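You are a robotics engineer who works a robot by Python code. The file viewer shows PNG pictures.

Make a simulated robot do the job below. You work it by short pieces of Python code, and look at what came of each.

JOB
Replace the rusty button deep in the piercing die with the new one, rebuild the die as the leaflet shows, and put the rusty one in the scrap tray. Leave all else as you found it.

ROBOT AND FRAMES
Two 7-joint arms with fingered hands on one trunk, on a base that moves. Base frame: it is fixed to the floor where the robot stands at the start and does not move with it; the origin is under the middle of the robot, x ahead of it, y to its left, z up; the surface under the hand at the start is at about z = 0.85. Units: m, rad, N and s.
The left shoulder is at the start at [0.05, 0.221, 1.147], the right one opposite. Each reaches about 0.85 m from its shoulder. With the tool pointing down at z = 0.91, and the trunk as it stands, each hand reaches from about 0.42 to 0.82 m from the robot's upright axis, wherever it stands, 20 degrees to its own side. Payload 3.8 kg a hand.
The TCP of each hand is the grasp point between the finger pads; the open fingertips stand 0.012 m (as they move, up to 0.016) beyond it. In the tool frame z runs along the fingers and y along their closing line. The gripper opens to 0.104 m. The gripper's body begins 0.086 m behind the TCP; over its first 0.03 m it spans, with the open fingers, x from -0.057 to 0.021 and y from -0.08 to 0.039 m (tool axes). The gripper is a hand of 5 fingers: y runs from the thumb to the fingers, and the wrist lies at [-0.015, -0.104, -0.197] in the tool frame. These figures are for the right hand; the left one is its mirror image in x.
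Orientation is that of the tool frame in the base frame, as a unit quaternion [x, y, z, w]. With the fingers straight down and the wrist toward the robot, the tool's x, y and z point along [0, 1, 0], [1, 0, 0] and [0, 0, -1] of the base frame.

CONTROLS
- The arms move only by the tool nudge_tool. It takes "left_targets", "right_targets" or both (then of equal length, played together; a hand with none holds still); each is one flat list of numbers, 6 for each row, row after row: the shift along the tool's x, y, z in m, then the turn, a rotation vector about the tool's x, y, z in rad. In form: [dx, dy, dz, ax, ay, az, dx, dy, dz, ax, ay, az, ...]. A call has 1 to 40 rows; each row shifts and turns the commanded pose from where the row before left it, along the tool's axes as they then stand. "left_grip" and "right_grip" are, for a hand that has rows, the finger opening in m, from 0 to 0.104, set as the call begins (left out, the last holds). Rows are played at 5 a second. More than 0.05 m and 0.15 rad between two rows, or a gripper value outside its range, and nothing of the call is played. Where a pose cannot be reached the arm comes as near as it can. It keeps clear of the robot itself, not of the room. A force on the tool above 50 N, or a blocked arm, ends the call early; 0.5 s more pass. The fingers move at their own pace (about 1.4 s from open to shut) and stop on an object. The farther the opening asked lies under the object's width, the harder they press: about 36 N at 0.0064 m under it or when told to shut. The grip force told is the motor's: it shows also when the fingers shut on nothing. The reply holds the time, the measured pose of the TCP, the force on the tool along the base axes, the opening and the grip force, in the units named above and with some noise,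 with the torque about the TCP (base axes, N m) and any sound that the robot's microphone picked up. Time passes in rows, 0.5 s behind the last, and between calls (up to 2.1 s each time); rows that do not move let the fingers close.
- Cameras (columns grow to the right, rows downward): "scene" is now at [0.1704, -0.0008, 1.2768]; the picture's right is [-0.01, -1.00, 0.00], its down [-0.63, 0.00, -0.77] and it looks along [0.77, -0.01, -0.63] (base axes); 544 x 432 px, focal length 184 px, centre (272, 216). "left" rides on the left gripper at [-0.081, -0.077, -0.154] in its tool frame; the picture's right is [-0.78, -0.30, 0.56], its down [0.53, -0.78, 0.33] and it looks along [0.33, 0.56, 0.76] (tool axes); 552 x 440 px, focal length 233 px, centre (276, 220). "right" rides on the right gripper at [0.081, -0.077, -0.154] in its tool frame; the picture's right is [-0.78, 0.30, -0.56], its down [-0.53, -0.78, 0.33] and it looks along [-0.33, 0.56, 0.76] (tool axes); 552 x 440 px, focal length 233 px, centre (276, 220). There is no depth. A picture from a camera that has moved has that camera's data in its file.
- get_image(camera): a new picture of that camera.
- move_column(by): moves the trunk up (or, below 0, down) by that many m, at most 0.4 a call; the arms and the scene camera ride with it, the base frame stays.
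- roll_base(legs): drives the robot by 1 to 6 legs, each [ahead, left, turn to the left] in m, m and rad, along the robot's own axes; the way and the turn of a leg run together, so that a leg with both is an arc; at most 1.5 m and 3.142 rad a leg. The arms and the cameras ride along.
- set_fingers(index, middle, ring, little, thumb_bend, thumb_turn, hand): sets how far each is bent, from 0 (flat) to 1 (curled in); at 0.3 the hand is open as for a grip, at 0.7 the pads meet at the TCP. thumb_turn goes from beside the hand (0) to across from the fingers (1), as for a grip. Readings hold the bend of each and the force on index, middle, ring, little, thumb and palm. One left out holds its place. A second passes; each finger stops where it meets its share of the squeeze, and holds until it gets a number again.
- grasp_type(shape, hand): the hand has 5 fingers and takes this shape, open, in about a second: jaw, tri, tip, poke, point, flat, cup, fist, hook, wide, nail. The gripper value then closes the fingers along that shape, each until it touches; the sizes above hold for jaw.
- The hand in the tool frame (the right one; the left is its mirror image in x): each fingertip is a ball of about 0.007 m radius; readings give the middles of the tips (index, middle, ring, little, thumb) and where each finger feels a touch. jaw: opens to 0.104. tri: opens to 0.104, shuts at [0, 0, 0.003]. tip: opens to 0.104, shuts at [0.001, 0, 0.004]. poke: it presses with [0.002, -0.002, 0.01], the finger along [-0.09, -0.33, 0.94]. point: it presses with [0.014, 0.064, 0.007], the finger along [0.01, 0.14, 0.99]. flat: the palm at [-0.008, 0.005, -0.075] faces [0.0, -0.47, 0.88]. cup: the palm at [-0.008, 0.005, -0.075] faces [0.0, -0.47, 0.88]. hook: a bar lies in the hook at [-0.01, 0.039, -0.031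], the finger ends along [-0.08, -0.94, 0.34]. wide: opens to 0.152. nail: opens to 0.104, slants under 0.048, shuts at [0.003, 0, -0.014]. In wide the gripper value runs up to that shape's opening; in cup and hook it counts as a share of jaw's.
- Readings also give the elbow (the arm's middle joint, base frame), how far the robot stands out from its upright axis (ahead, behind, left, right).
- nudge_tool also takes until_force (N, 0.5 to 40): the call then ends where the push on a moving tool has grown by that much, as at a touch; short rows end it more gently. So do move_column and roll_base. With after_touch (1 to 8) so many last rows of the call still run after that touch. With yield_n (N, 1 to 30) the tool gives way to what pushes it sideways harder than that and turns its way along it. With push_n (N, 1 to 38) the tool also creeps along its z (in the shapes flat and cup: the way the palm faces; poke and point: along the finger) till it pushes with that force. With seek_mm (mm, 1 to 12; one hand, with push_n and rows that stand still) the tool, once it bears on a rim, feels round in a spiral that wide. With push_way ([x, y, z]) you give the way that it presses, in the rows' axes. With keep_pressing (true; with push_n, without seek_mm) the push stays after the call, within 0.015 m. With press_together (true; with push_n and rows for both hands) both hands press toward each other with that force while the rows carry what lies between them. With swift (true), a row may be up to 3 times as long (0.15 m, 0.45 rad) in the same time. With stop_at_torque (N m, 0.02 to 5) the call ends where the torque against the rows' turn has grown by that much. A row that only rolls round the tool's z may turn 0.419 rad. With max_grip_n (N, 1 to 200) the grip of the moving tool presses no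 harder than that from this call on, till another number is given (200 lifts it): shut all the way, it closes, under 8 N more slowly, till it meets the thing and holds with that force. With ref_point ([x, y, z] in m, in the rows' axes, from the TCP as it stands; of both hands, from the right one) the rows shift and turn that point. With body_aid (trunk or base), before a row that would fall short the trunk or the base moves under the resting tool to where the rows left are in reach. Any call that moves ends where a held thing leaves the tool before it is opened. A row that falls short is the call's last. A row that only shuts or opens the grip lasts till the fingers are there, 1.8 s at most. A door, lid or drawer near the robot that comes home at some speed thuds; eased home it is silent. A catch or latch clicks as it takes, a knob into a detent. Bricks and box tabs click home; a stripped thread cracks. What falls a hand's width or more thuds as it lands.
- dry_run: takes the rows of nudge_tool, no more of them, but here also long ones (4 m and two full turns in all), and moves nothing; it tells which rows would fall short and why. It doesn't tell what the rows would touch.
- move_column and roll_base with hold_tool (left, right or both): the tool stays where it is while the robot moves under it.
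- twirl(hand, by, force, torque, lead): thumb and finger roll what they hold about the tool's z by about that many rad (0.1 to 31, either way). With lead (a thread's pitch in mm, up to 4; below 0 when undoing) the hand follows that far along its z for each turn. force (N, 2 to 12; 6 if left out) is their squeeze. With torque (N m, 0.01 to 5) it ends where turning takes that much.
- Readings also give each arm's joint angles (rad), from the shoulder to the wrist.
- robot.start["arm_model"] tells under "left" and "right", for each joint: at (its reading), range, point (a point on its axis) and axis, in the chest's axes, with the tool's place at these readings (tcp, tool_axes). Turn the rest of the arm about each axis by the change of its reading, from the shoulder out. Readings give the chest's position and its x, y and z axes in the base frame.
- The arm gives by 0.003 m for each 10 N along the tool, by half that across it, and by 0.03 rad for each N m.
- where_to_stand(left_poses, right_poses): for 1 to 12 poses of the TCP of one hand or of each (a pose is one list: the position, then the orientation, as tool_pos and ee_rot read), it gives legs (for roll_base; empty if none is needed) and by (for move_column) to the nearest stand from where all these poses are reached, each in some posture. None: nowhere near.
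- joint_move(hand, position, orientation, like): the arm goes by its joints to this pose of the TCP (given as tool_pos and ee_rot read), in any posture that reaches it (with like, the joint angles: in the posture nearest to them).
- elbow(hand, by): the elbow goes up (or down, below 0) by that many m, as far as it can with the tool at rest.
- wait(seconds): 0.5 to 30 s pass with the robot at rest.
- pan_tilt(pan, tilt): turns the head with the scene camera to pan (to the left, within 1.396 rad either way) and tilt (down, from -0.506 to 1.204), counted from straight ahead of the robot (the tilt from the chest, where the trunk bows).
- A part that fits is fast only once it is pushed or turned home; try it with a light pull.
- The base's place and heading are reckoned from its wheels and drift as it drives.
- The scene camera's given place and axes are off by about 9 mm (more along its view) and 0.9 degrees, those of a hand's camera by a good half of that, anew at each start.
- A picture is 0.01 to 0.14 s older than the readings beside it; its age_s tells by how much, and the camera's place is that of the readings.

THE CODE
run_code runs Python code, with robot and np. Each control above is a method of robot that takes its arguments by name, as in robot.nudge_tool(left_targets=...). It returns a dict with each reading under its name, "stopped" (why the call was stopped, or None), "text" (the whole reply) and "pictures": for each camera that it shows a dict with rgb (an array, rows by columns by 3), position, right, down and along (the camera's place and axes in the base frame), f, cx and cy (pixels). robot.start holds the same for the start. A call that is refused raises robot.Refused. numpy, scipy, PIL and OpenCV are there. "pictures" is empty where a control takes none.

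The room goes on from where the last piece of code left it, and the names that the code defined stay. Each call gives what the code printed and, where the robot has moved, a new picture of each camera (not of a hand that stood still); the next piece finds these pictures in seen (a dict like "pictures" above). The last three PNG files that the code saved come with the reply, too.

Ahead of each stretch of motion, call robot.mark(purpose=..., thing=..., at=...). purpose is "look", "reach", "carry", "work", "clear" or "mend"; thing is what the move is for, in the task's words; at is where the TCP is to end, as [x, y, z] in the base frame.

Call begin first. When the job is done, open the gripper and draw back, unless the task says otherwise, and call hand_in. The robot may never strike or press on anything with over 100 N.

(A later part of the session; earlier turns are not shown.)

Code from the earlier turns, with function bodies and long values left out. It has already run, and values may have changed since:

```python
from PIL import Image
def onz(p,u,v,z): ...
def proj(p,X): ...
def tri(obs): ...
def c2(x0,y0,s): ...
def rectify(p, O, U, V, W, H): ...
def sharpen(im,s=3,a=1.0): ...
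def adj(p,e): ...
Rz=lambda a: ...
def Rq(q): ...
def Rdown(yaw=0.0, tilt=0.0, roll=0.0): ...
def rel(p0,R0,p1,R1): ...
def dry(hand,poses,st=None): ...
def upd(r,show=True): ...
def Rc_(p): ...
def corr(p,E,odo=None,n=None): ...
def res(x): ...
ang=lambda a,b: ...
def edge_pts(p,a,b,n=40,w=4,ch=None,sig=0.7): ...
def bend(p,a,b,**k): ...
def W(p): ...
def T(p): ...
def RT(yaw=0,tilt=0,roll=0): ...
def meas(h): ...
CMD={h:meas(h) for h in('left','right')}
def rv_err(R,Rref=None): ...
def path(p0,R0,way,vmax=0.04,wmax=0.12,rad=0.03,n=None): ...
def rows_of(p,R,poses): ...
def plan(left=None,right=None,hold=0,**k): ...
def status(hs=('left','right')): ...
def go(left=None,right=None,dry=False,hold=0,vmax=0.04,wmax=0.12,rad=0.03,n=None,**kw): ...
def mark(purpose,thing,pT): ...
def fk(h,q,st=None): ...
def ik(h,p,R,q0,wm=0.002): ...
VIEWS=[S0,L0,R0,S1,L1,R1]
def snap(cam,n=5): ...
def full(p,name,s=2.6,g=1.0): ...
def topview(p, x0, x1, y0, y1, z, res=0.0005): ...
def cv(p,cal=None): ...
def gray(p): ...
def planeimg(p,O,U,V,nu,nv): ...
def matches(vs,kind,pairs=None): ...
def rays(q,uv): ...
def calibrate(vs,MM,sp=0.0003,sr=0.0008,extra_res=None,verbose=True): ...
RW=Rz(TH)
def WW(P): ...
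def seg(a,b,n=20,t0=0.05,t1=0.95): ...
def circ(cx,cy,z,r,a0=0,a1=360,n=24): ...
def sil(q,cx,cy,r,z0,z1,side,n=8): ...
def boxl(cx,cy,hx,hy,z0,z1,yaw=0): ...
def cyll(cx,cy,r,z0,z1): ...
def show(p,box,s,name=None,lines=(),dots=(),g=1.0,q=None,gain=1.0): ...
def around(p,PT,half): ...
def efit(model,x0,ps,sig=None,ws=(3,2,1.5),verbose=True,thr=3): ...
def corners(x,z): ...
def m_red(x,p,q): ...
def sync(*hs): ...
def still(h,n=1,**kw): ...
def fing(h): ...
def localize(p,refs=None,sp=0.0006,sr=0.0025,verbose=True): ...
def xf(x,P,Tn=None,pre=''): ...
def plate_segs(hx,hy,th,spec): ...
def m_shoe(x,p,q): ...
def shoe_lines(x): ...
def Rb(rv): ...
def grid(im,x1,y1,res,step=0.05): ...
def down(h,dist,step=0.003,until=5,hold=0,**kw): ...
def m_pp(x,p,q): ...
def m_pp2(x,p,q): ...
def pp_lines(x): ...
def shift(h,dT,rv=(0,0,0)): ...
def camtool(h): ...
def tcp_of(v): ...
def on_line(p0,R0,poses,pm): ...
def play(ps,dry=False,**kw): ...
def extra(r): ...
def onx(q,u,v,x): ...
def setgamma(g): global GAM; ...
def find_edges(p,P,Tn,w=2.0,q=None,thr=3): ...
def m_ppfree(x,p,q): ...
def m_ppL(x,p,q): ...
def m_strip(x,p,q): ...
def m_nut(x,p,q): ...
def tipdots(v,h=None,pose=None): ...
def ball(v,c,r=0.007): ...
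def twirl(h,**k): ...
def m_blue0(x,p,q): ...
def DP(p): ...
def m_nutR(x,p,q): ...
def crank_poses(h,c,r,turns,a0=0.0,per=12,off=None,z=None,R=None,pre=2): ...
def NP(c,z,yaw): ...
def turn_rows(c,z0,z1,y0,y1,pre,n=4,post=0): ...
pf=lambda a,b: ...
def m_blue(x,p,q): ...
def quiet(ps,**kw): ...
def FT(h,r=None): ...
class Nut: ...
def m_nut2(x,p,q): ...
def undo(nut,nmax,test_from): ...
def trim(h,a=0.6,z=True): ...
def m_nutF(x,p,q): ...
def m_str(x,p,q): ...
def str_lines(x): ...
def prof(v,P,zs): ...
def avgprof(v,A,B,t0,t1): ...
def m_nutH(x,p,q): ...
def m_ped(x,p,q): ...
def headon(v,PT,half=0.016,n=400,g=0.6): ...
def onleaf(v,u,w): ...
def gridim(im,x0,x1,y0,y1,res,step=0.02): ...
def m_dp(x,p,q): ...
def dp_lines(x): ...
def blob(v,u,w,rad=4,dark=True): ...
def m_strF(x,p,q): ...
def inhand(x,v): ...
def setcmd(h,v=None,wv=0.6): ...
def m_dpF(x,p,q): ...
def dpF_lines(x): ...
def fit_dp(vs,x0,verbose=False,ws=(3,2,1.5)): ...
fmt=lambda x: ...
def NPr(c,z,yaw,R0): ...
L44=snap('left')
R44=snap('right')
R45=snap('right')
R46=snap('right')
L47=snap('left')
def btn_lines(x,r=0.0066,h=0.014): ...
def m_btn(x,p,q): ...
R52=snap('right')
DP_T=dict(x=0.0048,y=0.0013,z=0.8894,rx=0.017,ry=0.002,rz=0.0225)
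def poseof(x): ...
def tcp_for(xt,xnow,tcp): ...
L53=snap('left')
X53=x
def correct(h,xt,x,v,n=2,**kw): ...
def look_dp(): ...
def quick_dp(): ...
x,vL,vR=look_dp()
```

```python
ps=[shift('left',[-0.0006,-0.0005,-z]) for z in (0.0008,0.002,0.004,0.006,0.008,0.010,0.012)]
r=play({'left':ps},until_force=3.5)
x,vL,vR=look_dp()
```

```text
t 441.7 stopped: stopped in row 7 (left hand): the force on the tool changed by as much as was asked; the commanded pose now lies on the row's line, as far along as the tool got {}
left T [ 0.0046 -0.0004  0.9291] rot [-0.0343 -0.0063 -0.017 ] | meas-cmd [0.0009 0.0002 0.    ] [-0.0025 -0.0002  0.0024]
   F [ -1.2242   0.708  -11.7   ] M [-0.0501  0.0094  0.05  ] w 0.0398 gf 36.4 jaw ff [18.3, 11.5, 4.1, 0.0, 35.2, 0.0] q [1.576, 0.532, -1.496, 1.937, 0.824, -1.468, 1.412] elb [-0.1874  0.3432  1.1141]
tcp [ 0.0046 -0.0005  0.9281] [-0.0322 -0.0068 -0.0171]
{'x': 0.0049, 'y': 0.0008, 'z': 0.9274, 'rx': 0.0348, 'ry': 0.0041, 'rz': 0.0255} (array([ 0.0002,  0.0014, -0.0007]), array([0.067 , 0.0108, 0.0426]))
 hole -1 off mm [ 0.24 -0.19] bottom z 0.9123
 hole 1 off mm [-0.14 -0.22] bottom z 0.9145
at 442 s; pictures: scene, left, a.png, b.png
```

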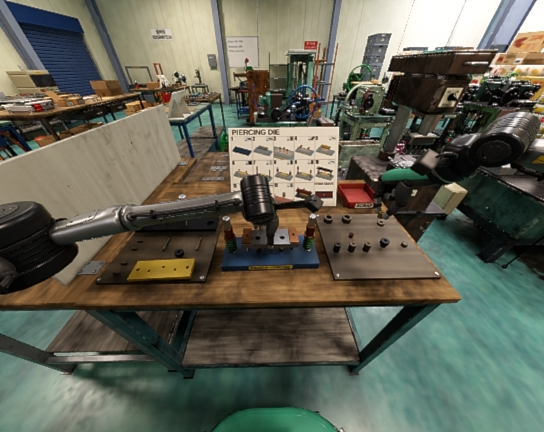

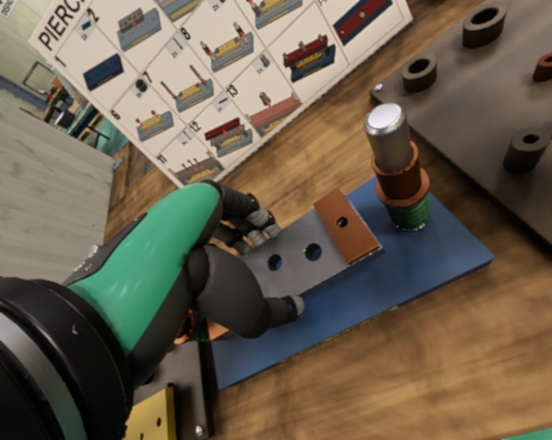

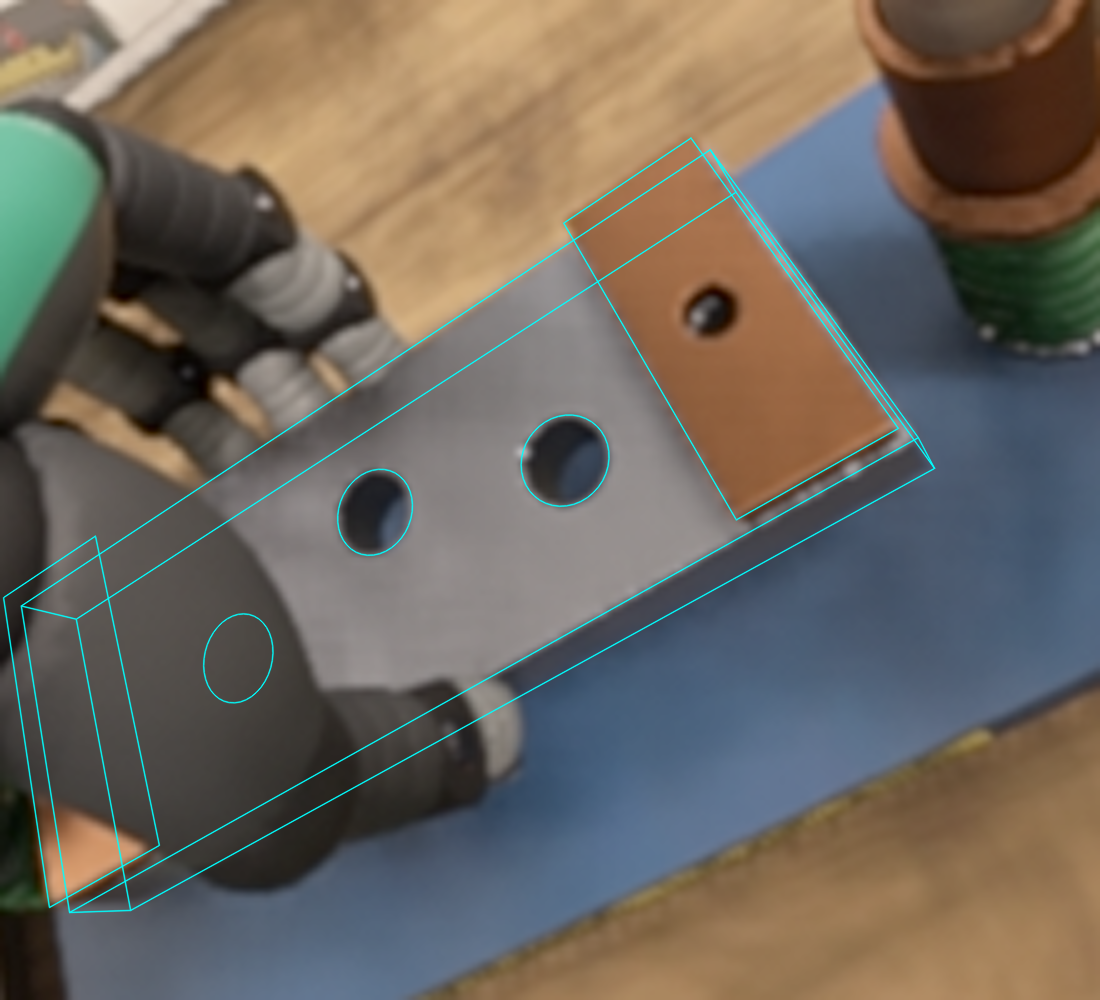

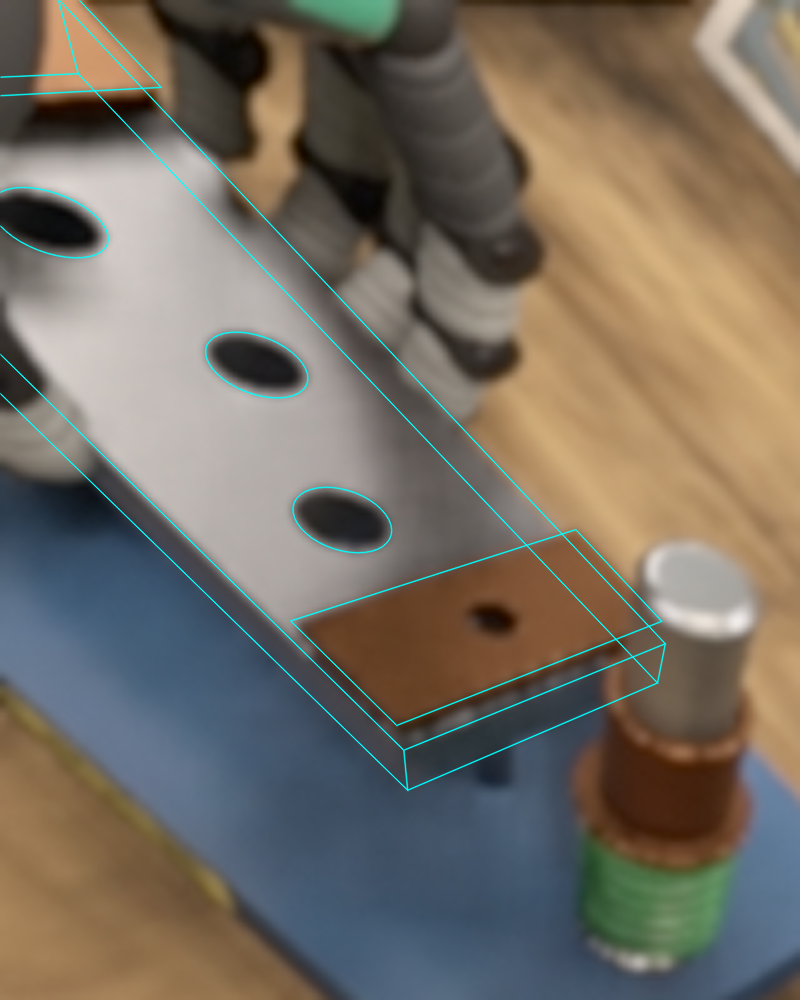

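```python
X54,L54,R54=x,vL,vR
def m_stud(x,p,q):
    L=[]
    for s,k in((-1,'r'),(1,'l')):
        if k=='l' and (p is R44 or p is R52): continue
        if k=='r' and (p is R45 or p is R46): continue
        cx,cy=x[k+'x'],x[k+'y']; o=T(q['position']); a=np.degrees(np.arctan2(o[1]-cy,o[0]-cx))
        L+=[circ(cx,cy,x['z'],x['rt'],a+110,a+250,10),sil(q,cx,cy,x['r1'],0.878,0.902,1,10),sil(q,cx,cy,x['r1'],0.878,0.902,-1,10),sil(q,cx,cy,x['r2'],0.906,0.914,1,4),sil(q,cx,cy,x['r2'],0.906,0.914,-1,4)]
    return L
vs=[L44,R44,L47,R52,R45,R46]
STUD,pts=efit(m_stud,dict(rx=0.006,ry=-0.0624,lx=0.0035,ly=0.0653,z=0.917,rt=0.0033,r1=0.0033,r2=0.0036),vs,ws=(2,1.5,1.2))
sl=[l for k in 'rl' for l in cyll(STUD[k+'x'],STUD[k+'y'],STUD['r1'],0.875,STUD['z'])]
ims=[show(v,around(v,[STUD[k+'x'],STUD[k+'y'],0.9],28),8,g=0.7,lines=sl,dots=pts[i]) for v,k,i in((L44,'l',0),(L44,'r',0),(R44,'r',1),(R45,'l',4),(R46,'l',5),(R52,'r',3))]
Image.fromarray(np.vstack([np.hstack(ims[:3]),np.hstack(ims[3:])])).save('a.png')
print('spacing',np.hypot(STUD['lx']-STUD['rx'],STUD['ly']-STUD['ry']),'mid',(STUD['lx']+STUD['rx'])/2,(STUD['ly']+STUD['ry'])/2,'yaw',np.arctan2(STUD['rx']-STUD['lx'],STUD['ly']-STUD['ry']))
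```

```text
edges [(76, 76), (34, 38), (76, 76), (33, 38), (32, 38), (32, 38)] med px 0.09 {'rx': (0.00601, 3e-05), 'ry': (-0.06198, 5e-05), 'lx': (0.00355, 5e-05), 'ly': (0.06528, 4e-05), 'z': (0.91674, 0.00016), 'rt': (0.003, 9e-05), 'r1': (0.00361, 2e-05), 'r2': (0.00268, 5e-05)}
spacing 0.1272835552464915 mid 0.004779629917952254 0.0016539960588708089 yaw 0.01931134893016061
at 442 s; pictures: a.png
```

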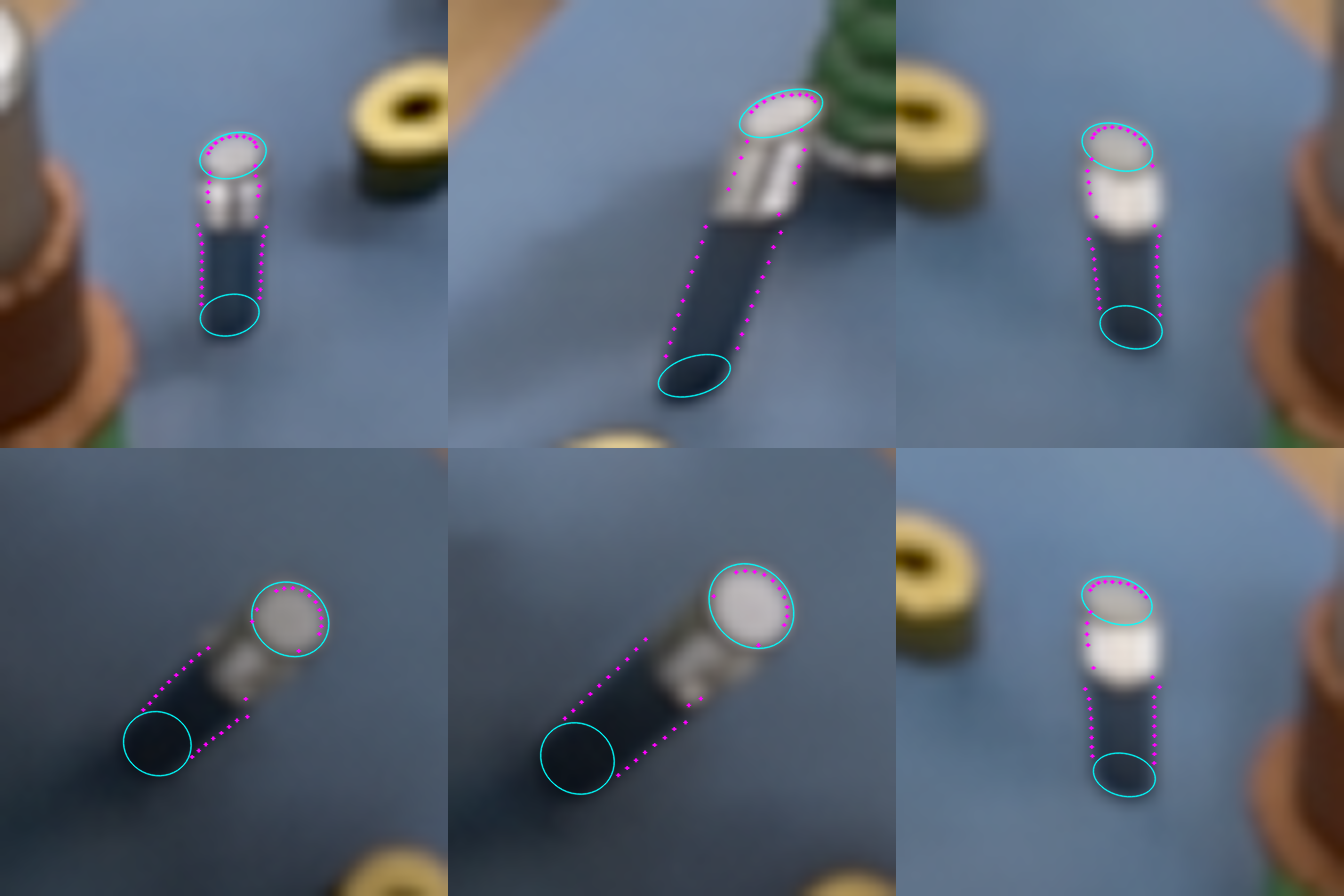

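```python
CMD['left']=tcp_of(L54)
g=tcp_for(dict(DP_T,z=X54['z']-0.0008),X54,CMD['left'])
ps=path(*CMD['left'],[g],n=2)+[(g[0]-[0,0,z],g[1]) for z in (0.002,0.004,0.006,0.008)]
r=play({'left':ps},until_force=6)
x,vL,vR=look_dp()
```

```text
t 443.3 stopped: None {}
left T [ 0.0035 -0.0007  0.9205] rot [-0.0477 -0.0081 -0.0226] | meas-cmd [-0.001  -0.0006  0.0011] [ 0.0023  0.001  -0.0025]
   F [-1.1527 -0.722  -9.7   ] M [0.0743 0.024  0.08  ] w 0.0398 gf 36.4 jaw ff [18.3, 11.6, 4.3, 0.0, 35.2, 0.0] q [1.555, 0.545, -1.501, 1.944, 0.805, -1.443, 1.417] elb [-0.1894  0.345   1.1065]
tcp [ 0.0044 -0.0003  0.9205] [-0.0471 -0.0089 -0.0228]
{'x': 0.0047, 'y': 0.0008, 'z': 0.9197, 'rx': 0.0463, 'ry': -0.0009, 'rz': 0.0219} (array([ 0.0002,  0.0012, -0.0008]), array([0.0935, 0.008 , 0.0445]))
 hole -1 off mm [-0.1  -0.05] bottom z 0.9039
 hole 1 off mm [-0.03 -0.11] bottom z 0.9076
at 443 s; pictures: scene, left, a.png, b.png
```

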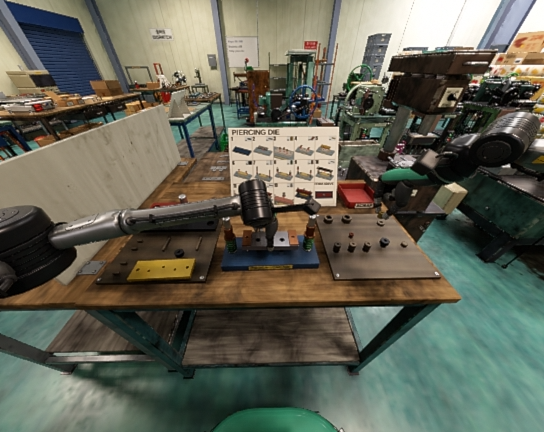

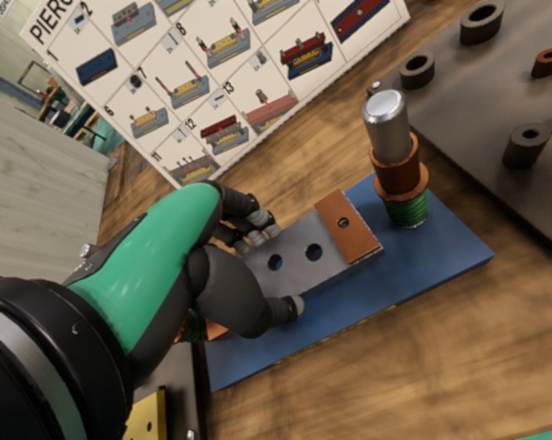

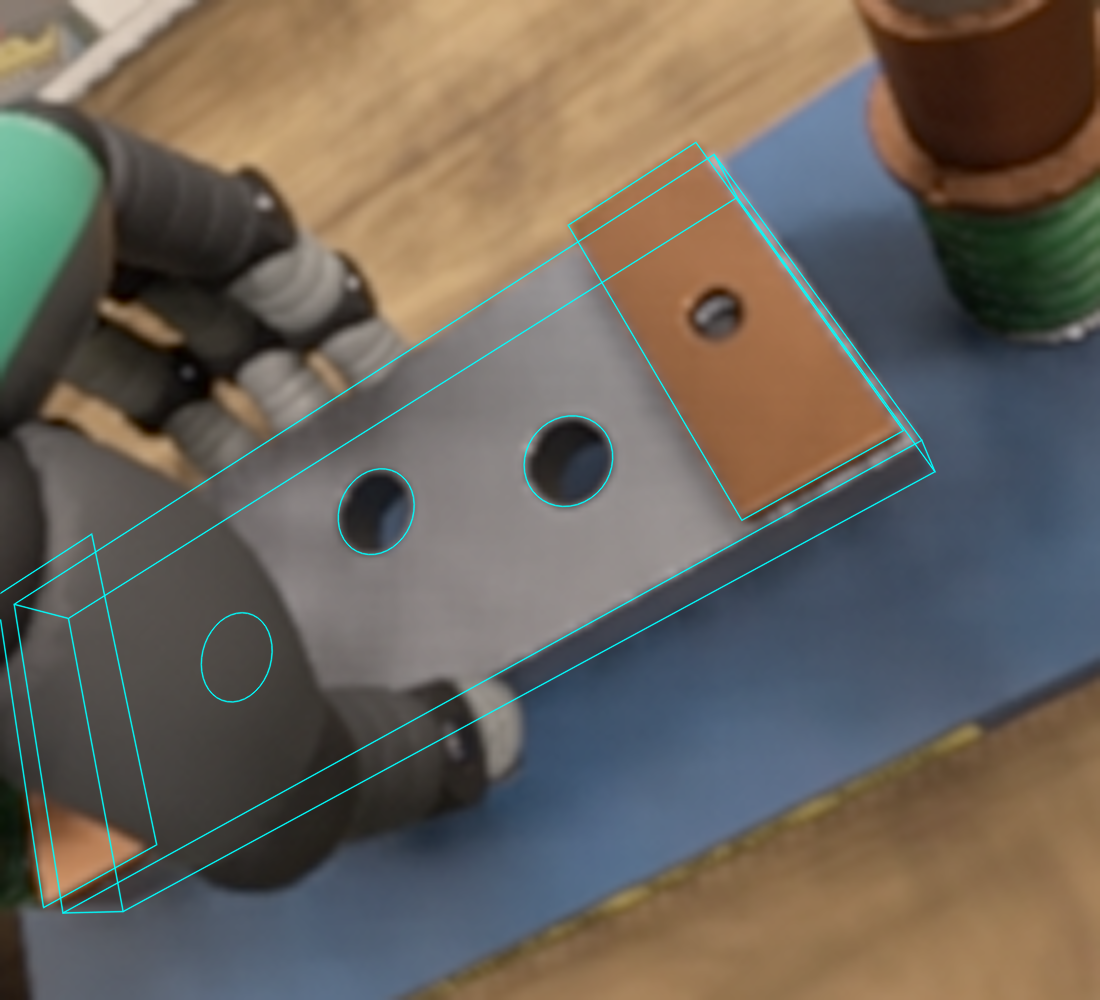

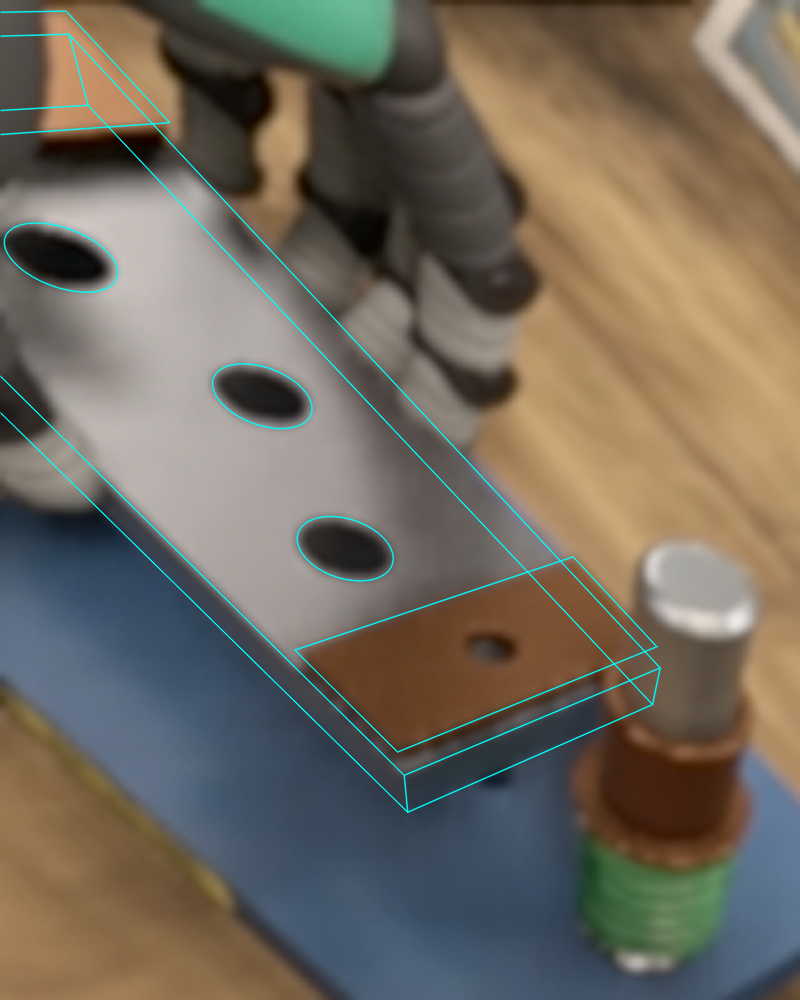

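```python
def lev(x,dz,dx=0,dy=0,dyaw=0,hold=3,bias=(0.017,0.002),kx=1.0,n=3,h='left',piv=-0.007,**kw):
    # relative correction on the commanded pose: level the plate about its middle, then sink by dz
    p,R=CMD[h]; c=p+[0,0,piv]; ps=[]
    rv=np.array([-(x['rx']-bias[0])*kx,-(x['ry']-bias[1])*0.7,dyaw])
    for i in range(1,n+1):
        t=i/n; tl=min(1,2*t); D=Rb(rv*[t,t,tl]); ps.append((c+D@(p-c)+RW@np.array([dx*tl,dy*tl,-dz*t]),D@R))
    r=play({h:ps+[ps[-1]]*hold},**kw); return r
r=lev(x,0.001,dx=-0.0003,dy=-0.0001,dyaw=0.004)
x,vL,vR=look_dp()
```

```text
t 444.5 stopped: None {'left_mean force': [-0.51, -0.96, -11.06], 'right_mean force': [0.16, 0.18, -0.51]}
left T [0.0041 0.0013 0.9194] rot [-0.0749 -0.0071 -0.0181] | meas-cmd [-0.0002  0.0012  0.001 ] [ 0.0044  0.0002 -0.0022]
   F [ -0.1513  -1.4481 -11.3   ] M [-0.0186  0.0075  0.07  ] w 0.0398 gf 36.3 jaw ff [18.6, 11.6, 4.1, 0.1, 35.0, 0.0] q [1.543, 0.564, -1.494, 1.957, 0.799, -1.419, 1.428] elb [-0.1904  0.352   1.1053]
tcp [0.0045 0.0005 0.9187] [-0.0753 -0.0093 -0.0186]
{'x': 0.0047, 'y': 0.0018, 'z': 0.9176, 'rx': -0.005, 'ry': 0.0003, 'rz': 0.0241} (array([ 0.0002,  0.0014, -0.001 ]), array([0.0704, 0.0086, 0.0427]))
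 hole -1 off mm [0.   0.25] bottom z 0.905
 hole 1 off mm [-0.19  0.21] bottom z 0.9022
at 445 s; pictures: scene, a.png, b.png
```

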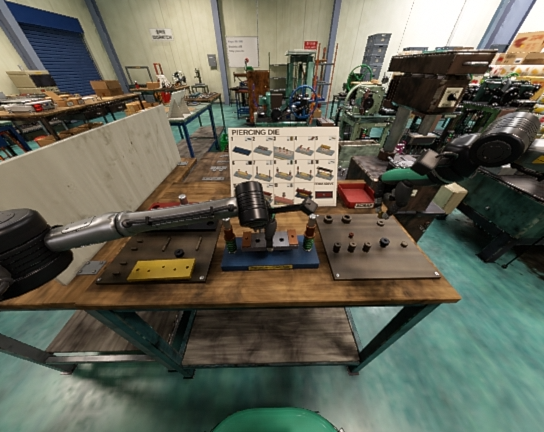

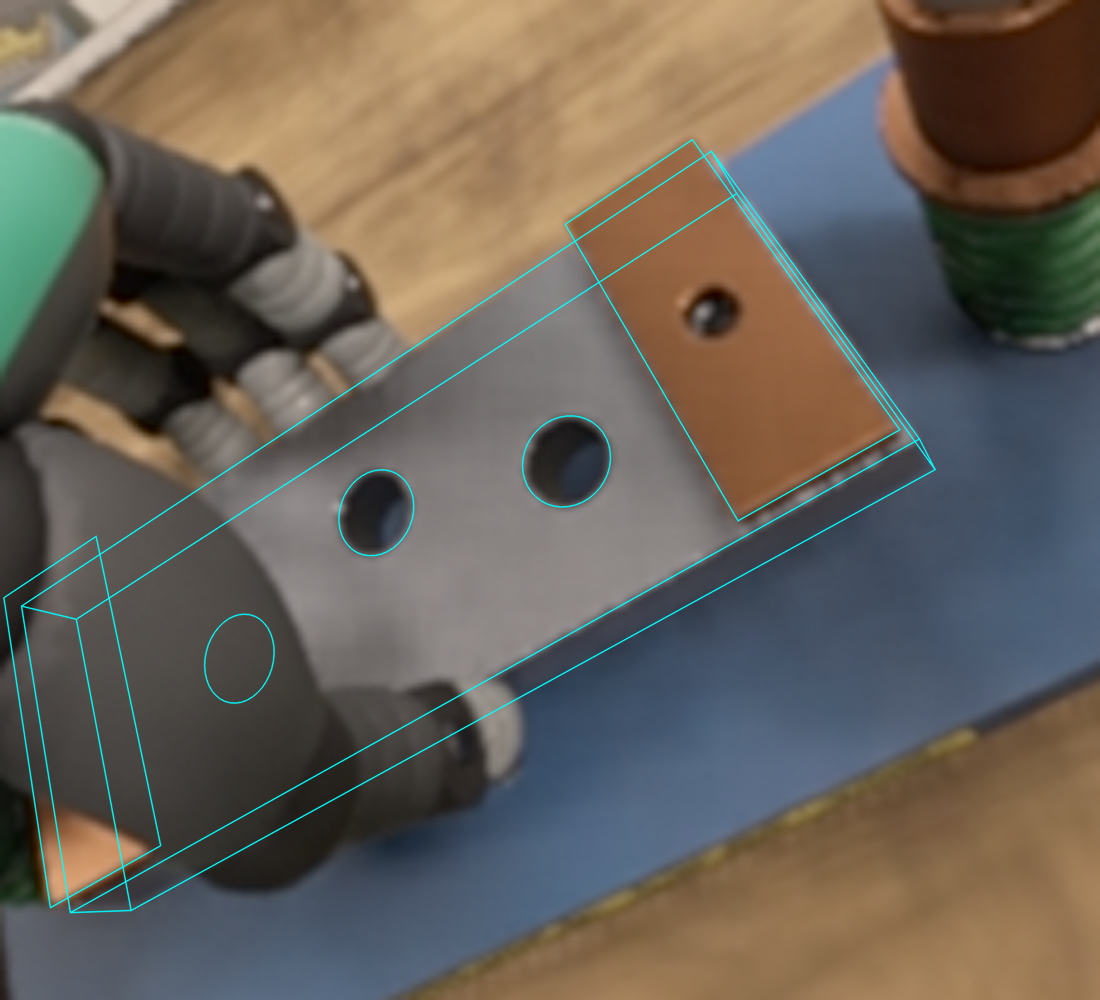

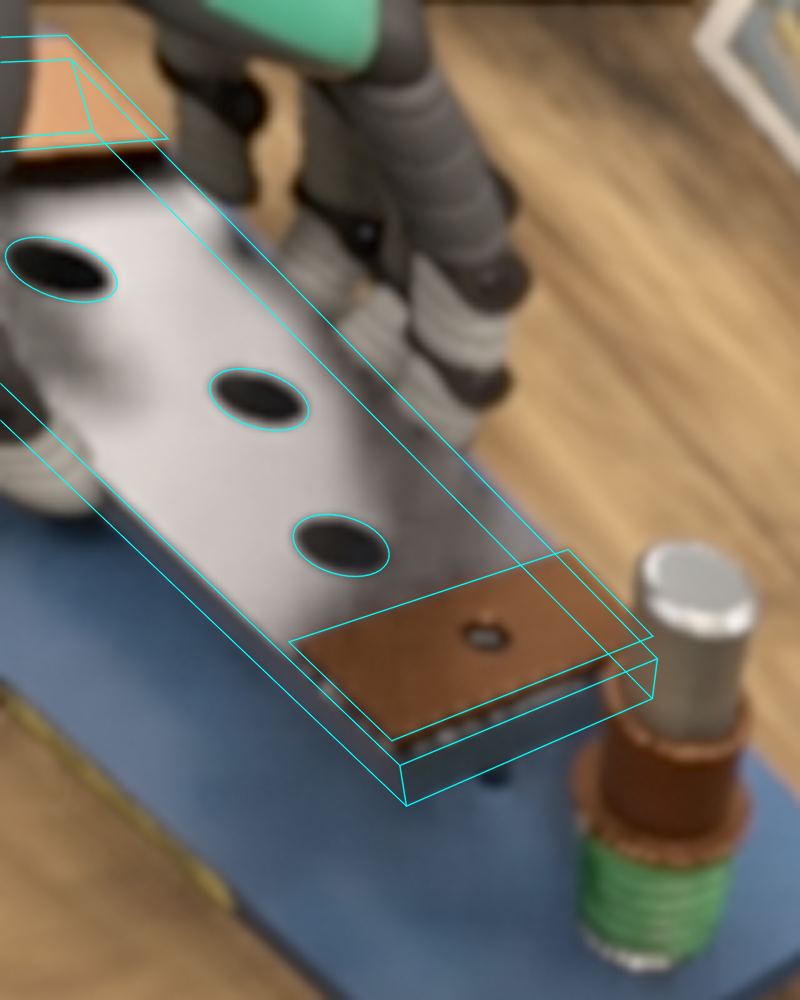

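```python
r=lev(x,0.001,dx=-0.00015,dy=-0.0005,dyaw=0.003,n=2,hold=0)
p,R=CMD['left']
r=play({'left':[(p-[0,0,z],R) for z in (0.002,0.004,0.006,0.008,0.0098)]+[(p-[0,0,0.0098],R)]*2},until_force=5)
x,vL,vR=look_dp()
```

```text
t 445.4 stopped: None {}
left T [ 0.0045 -0.0015  0.9177] rot [-0.0559 -0.0137 -0.017 ] | meas-cmd [ 0.0004 -0.0009  0.0003] [ 0.0012 -0.0075 -0.0038]
   F [ -0.6121   0.354  -12.    ] M [-0.0167 -0.0148  0.04  ] w 0.0398 gf 36.1 jaw ff [18.3, 11.7, 4.3, 0.0, 35.2, 0.0] q [1.546, 0.55, -1.501, 1.95, 0.791, -1.438, 1.429] elb [-0.1896  0.3455  1.1055]
t 446.9 stopped: None {'left_mean force': [-0.52, 2.26, -9.86], 'right_mean force': [0.11, 0.33, 0.23]}
left T [ 0.0046 -0.0014  0.9079] rot [-0.0554 -0.0109 -0.0137] | meas-cmd [ 0.0005 -0.0008  0.0003] [ 0.0017 -0.0047 -0.0006]
   F [ 0.0424  2.7854 -9.8   ] M [-0.0278  0.0112  0.06  ] w 0.0398 gf 35.8 jaw ff [18.5, 11.8, 4.9, 0.0, 35.3, 0.0] q [1.531, 0.545, -1.511, 1.943, 0.773, -1.429, 1.438] elb [-0.1895  0.3449  1.101 ]
tcp [ 0.0043 -0.0004  0.9084] [-0.0563 -0.0106 -0.0123]
{'x': 0.0045, 'y': 0.001, 'z': 0.9072, 'rx': 0.0156, 'ry': 0.0029, 'rz': 0.022} (array([ 0.0002,  0.0015, -0.0011]), array([0.072 , 0.0129, 0.0343]))
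 hole -1 off mm [-0.35 -0.33] bottom z 0.8933
 hole 1 off mm [-0.28 -0.33] bottom z 0.8931
at 447 s; pictures: scene, left, a.png, b.png
```

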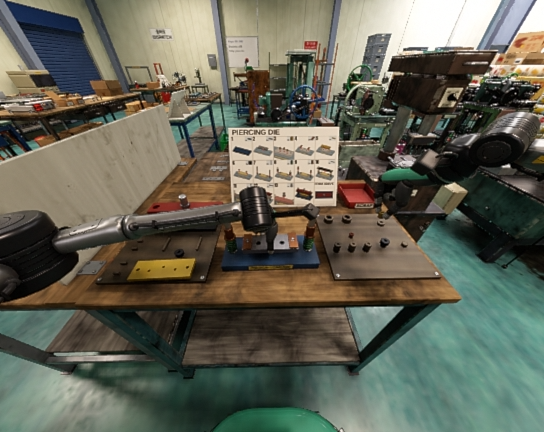

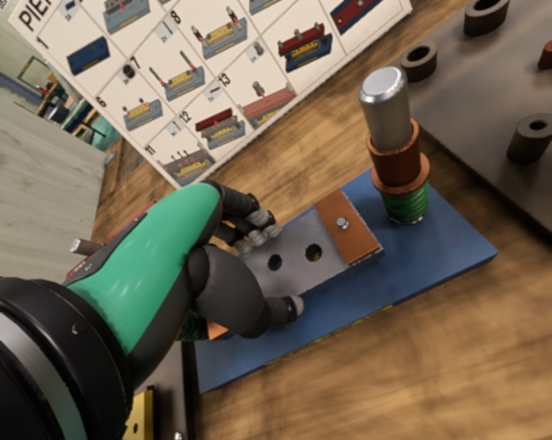

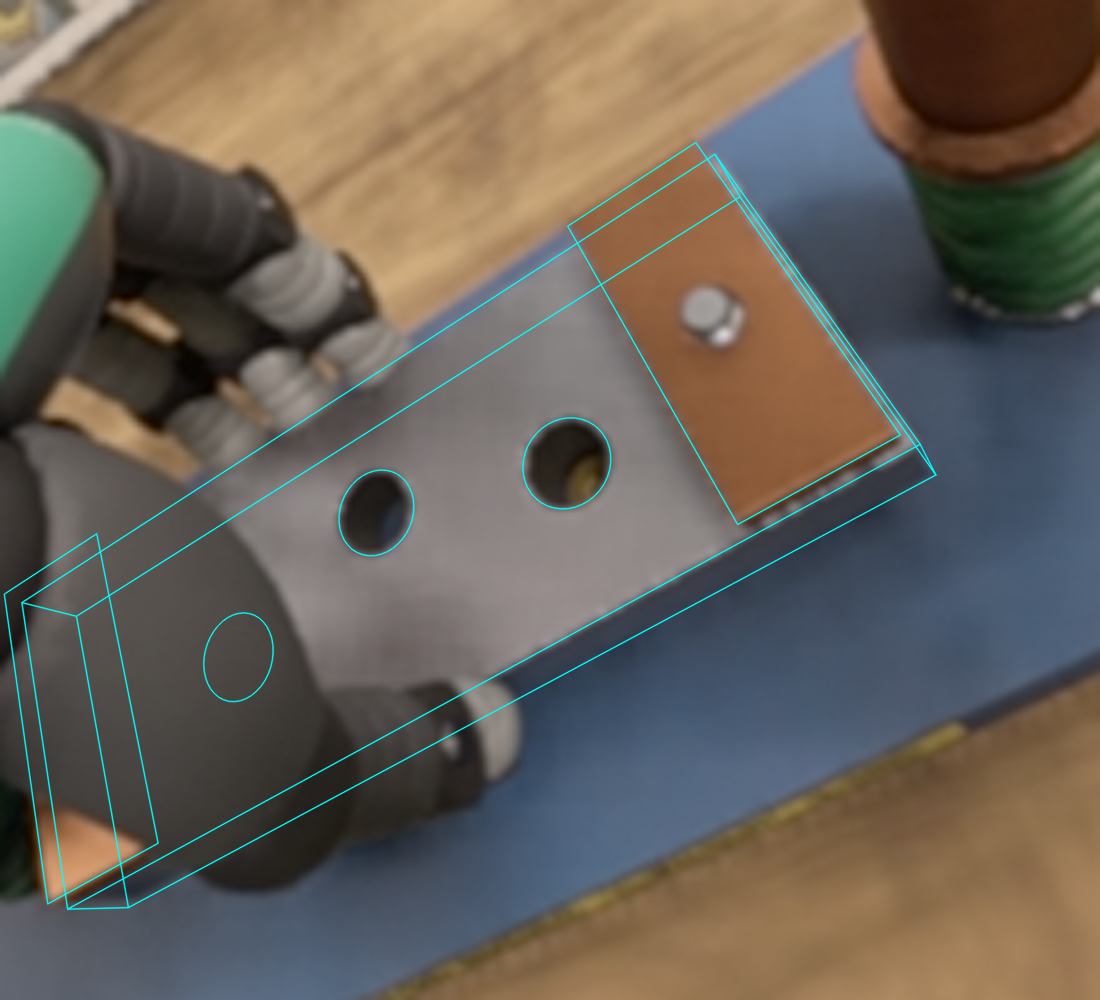

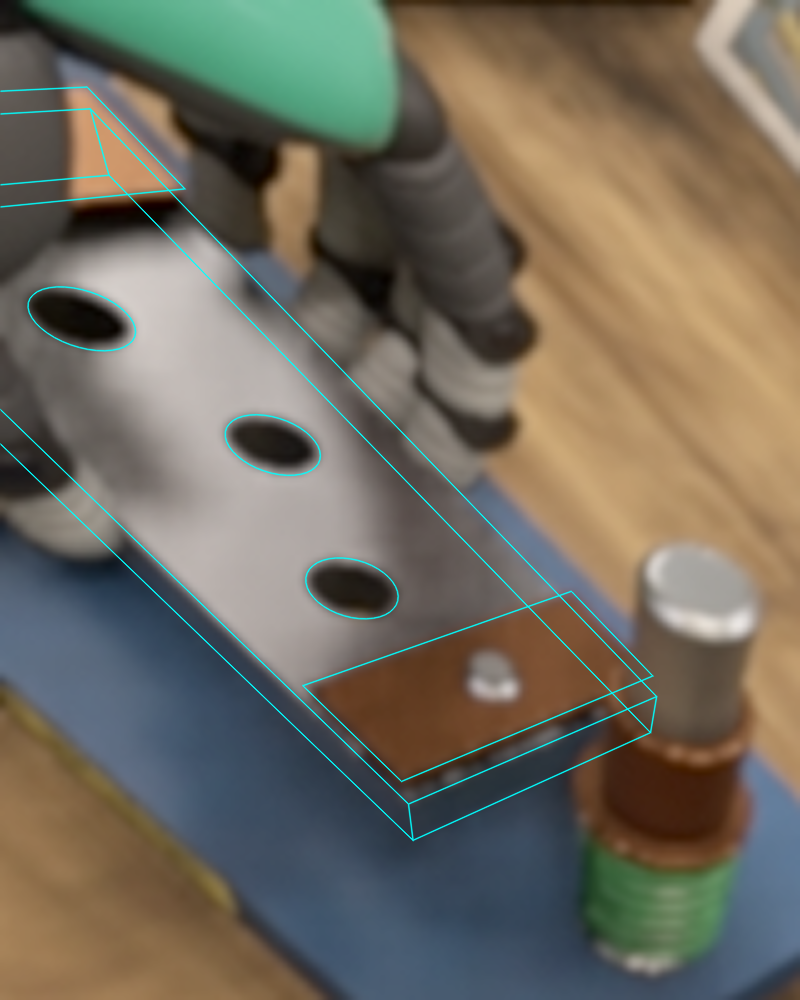

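```python
ps=[shift('left',[-0.00005,0.0006,-z],[0,0,0.002]) for z in (0.0005,0.002,0.0035,0.005,0.0065,0.008,0.009)]
r=play({'left':ps+[ps[-1]]*2},until_force=4)
x,vL,vR=look_dp()
```

```text
t 448.9 stopped: None {'left_mean force': [-0.06, 0.07, -10.83], 'right_mean force': [-0.0, 0.1, -0.17]}
left T [ 0.0043 -0.001   0.8993] rot [-0.0559 -0.0137 -0.0154] | meas-cmd [ 0.0003 -0.001   0.0007] [ 0.0012 -0.0075 -0.0042]
   F [ -0.834    0.8744 -11.1   ] M [0.0223 0.0018 0.06  ] w 0.0398 gf 36.1 jaw ff [18.7, 11.6, 4.6, 0.1, 35.2, 0.1] q [1.515, 0.55, -1.52, 1.941, 0.754, -1.415, 1.44] elb [-0.1908  0.3477  1.0959]
tcp [0.0042 0.0003 0.8997] [-0.0565 -0.0114 -0.0152]
{'x': 0.0045, 'y': 0.0015, 'z': 0.8984, 'rx': 0.016, 'ry': -0.0086, 'rz': 0.0208} (array([ 0.0002,  0.0012, -0.0012]), array([0.0727, 0.0023, 0.0356]))
 hole -1 off mm [-0.27  0.16] bottom z 0.8845
 hole 1 off mm [-0.05  0.16] bottom z 0.8843
at 449 s; pictures: scene, left, a.png, b.png
```

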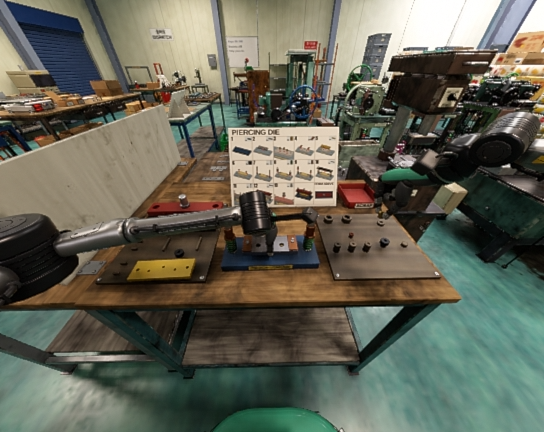

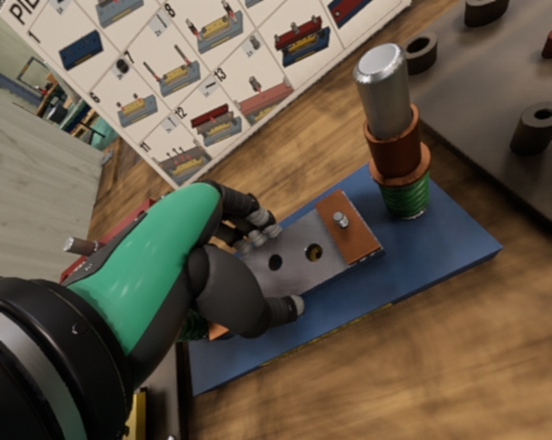

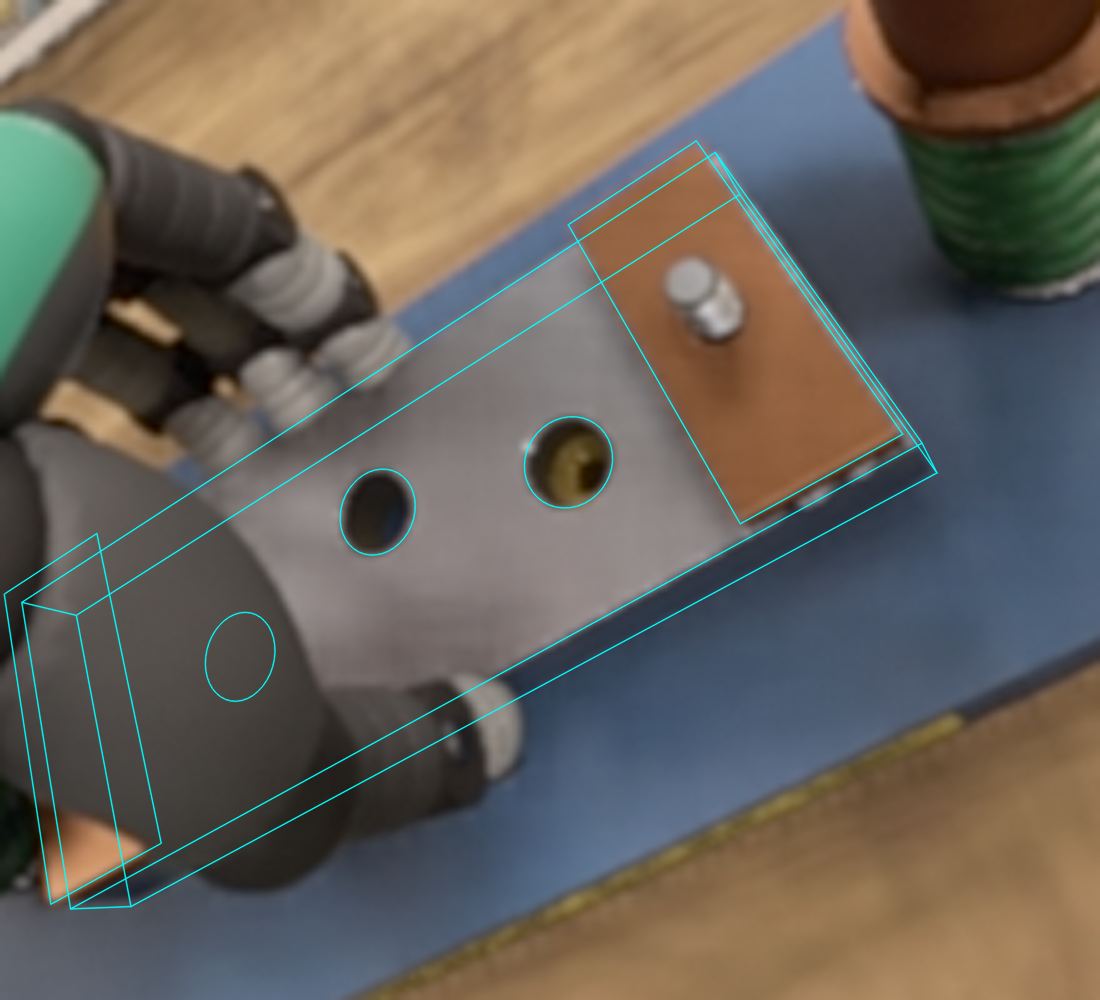

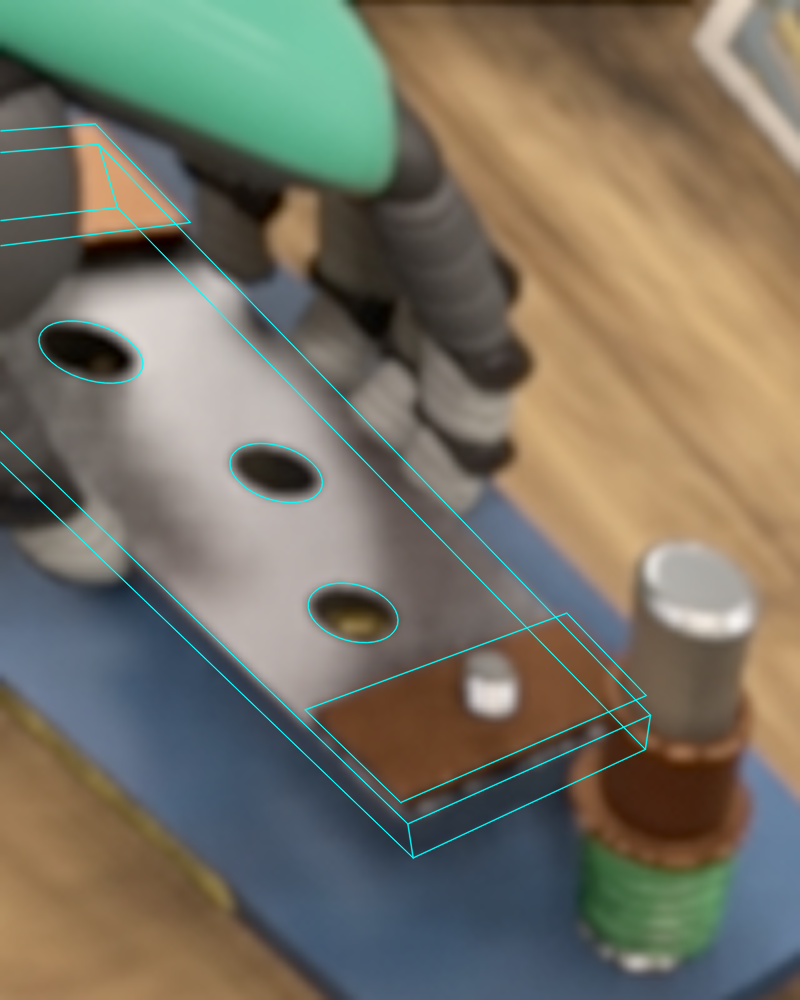

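```python
ps=[shift('left',[0,0,-z],[0,0.003,0.002]) for z in (0.002,0.0045,0.007,0.009,0.0105,0.012,0.013)]
r=play({'left':ps},until_force=9)
x,vL,vR=look_dp()
```

```text
t 451.1 stopped: stopped in row 7 (left hand): the force on the tool changed by as much as was asked; the commanded pose now lies on the row's line, as far along as the tool got {}
left T [0.0041 0.001  0.8908] rot [-0.0588 -0.0059 -0.0154] | meas-cmd [0.     0.0011 0.    ] [-0.0016 -0.0027 -0.0064]
   F [ 0.9661  0.2581 -8.7   ] M [-0.0185  0.0613 -0.04  ] w 0.0404 gf 36.1 jaw ff [19.9, 12.4, 4.7, 0.0, 35.6, 0.0] q [1.496, 0.548, -1.525, 1.932, 0.74, -1.405, 1.44] elb [-0.1927  0.3442  1.0913]
tcp [0.0042 0.0006 0.8906] [-0.0572 -0.0048 -0.0145]
{'x': 0.0047, 'y': 0.0016, 'z': 0.8894, 'rx': 0.0144, 'ry': 0.0031, 'rz': 0.0264} (array([ 0.0004,  0.0011, -0.0011]), array([0.0716, 0.0072, 0.041 ]))
 hole -1 off mm [0.15 0.3 ] bottom z 0.8756
 hole 1 off mm [-0.36  0.29] bottom z 0.8753
at 451 s; pictures: scene, left, a.png, b.png
```

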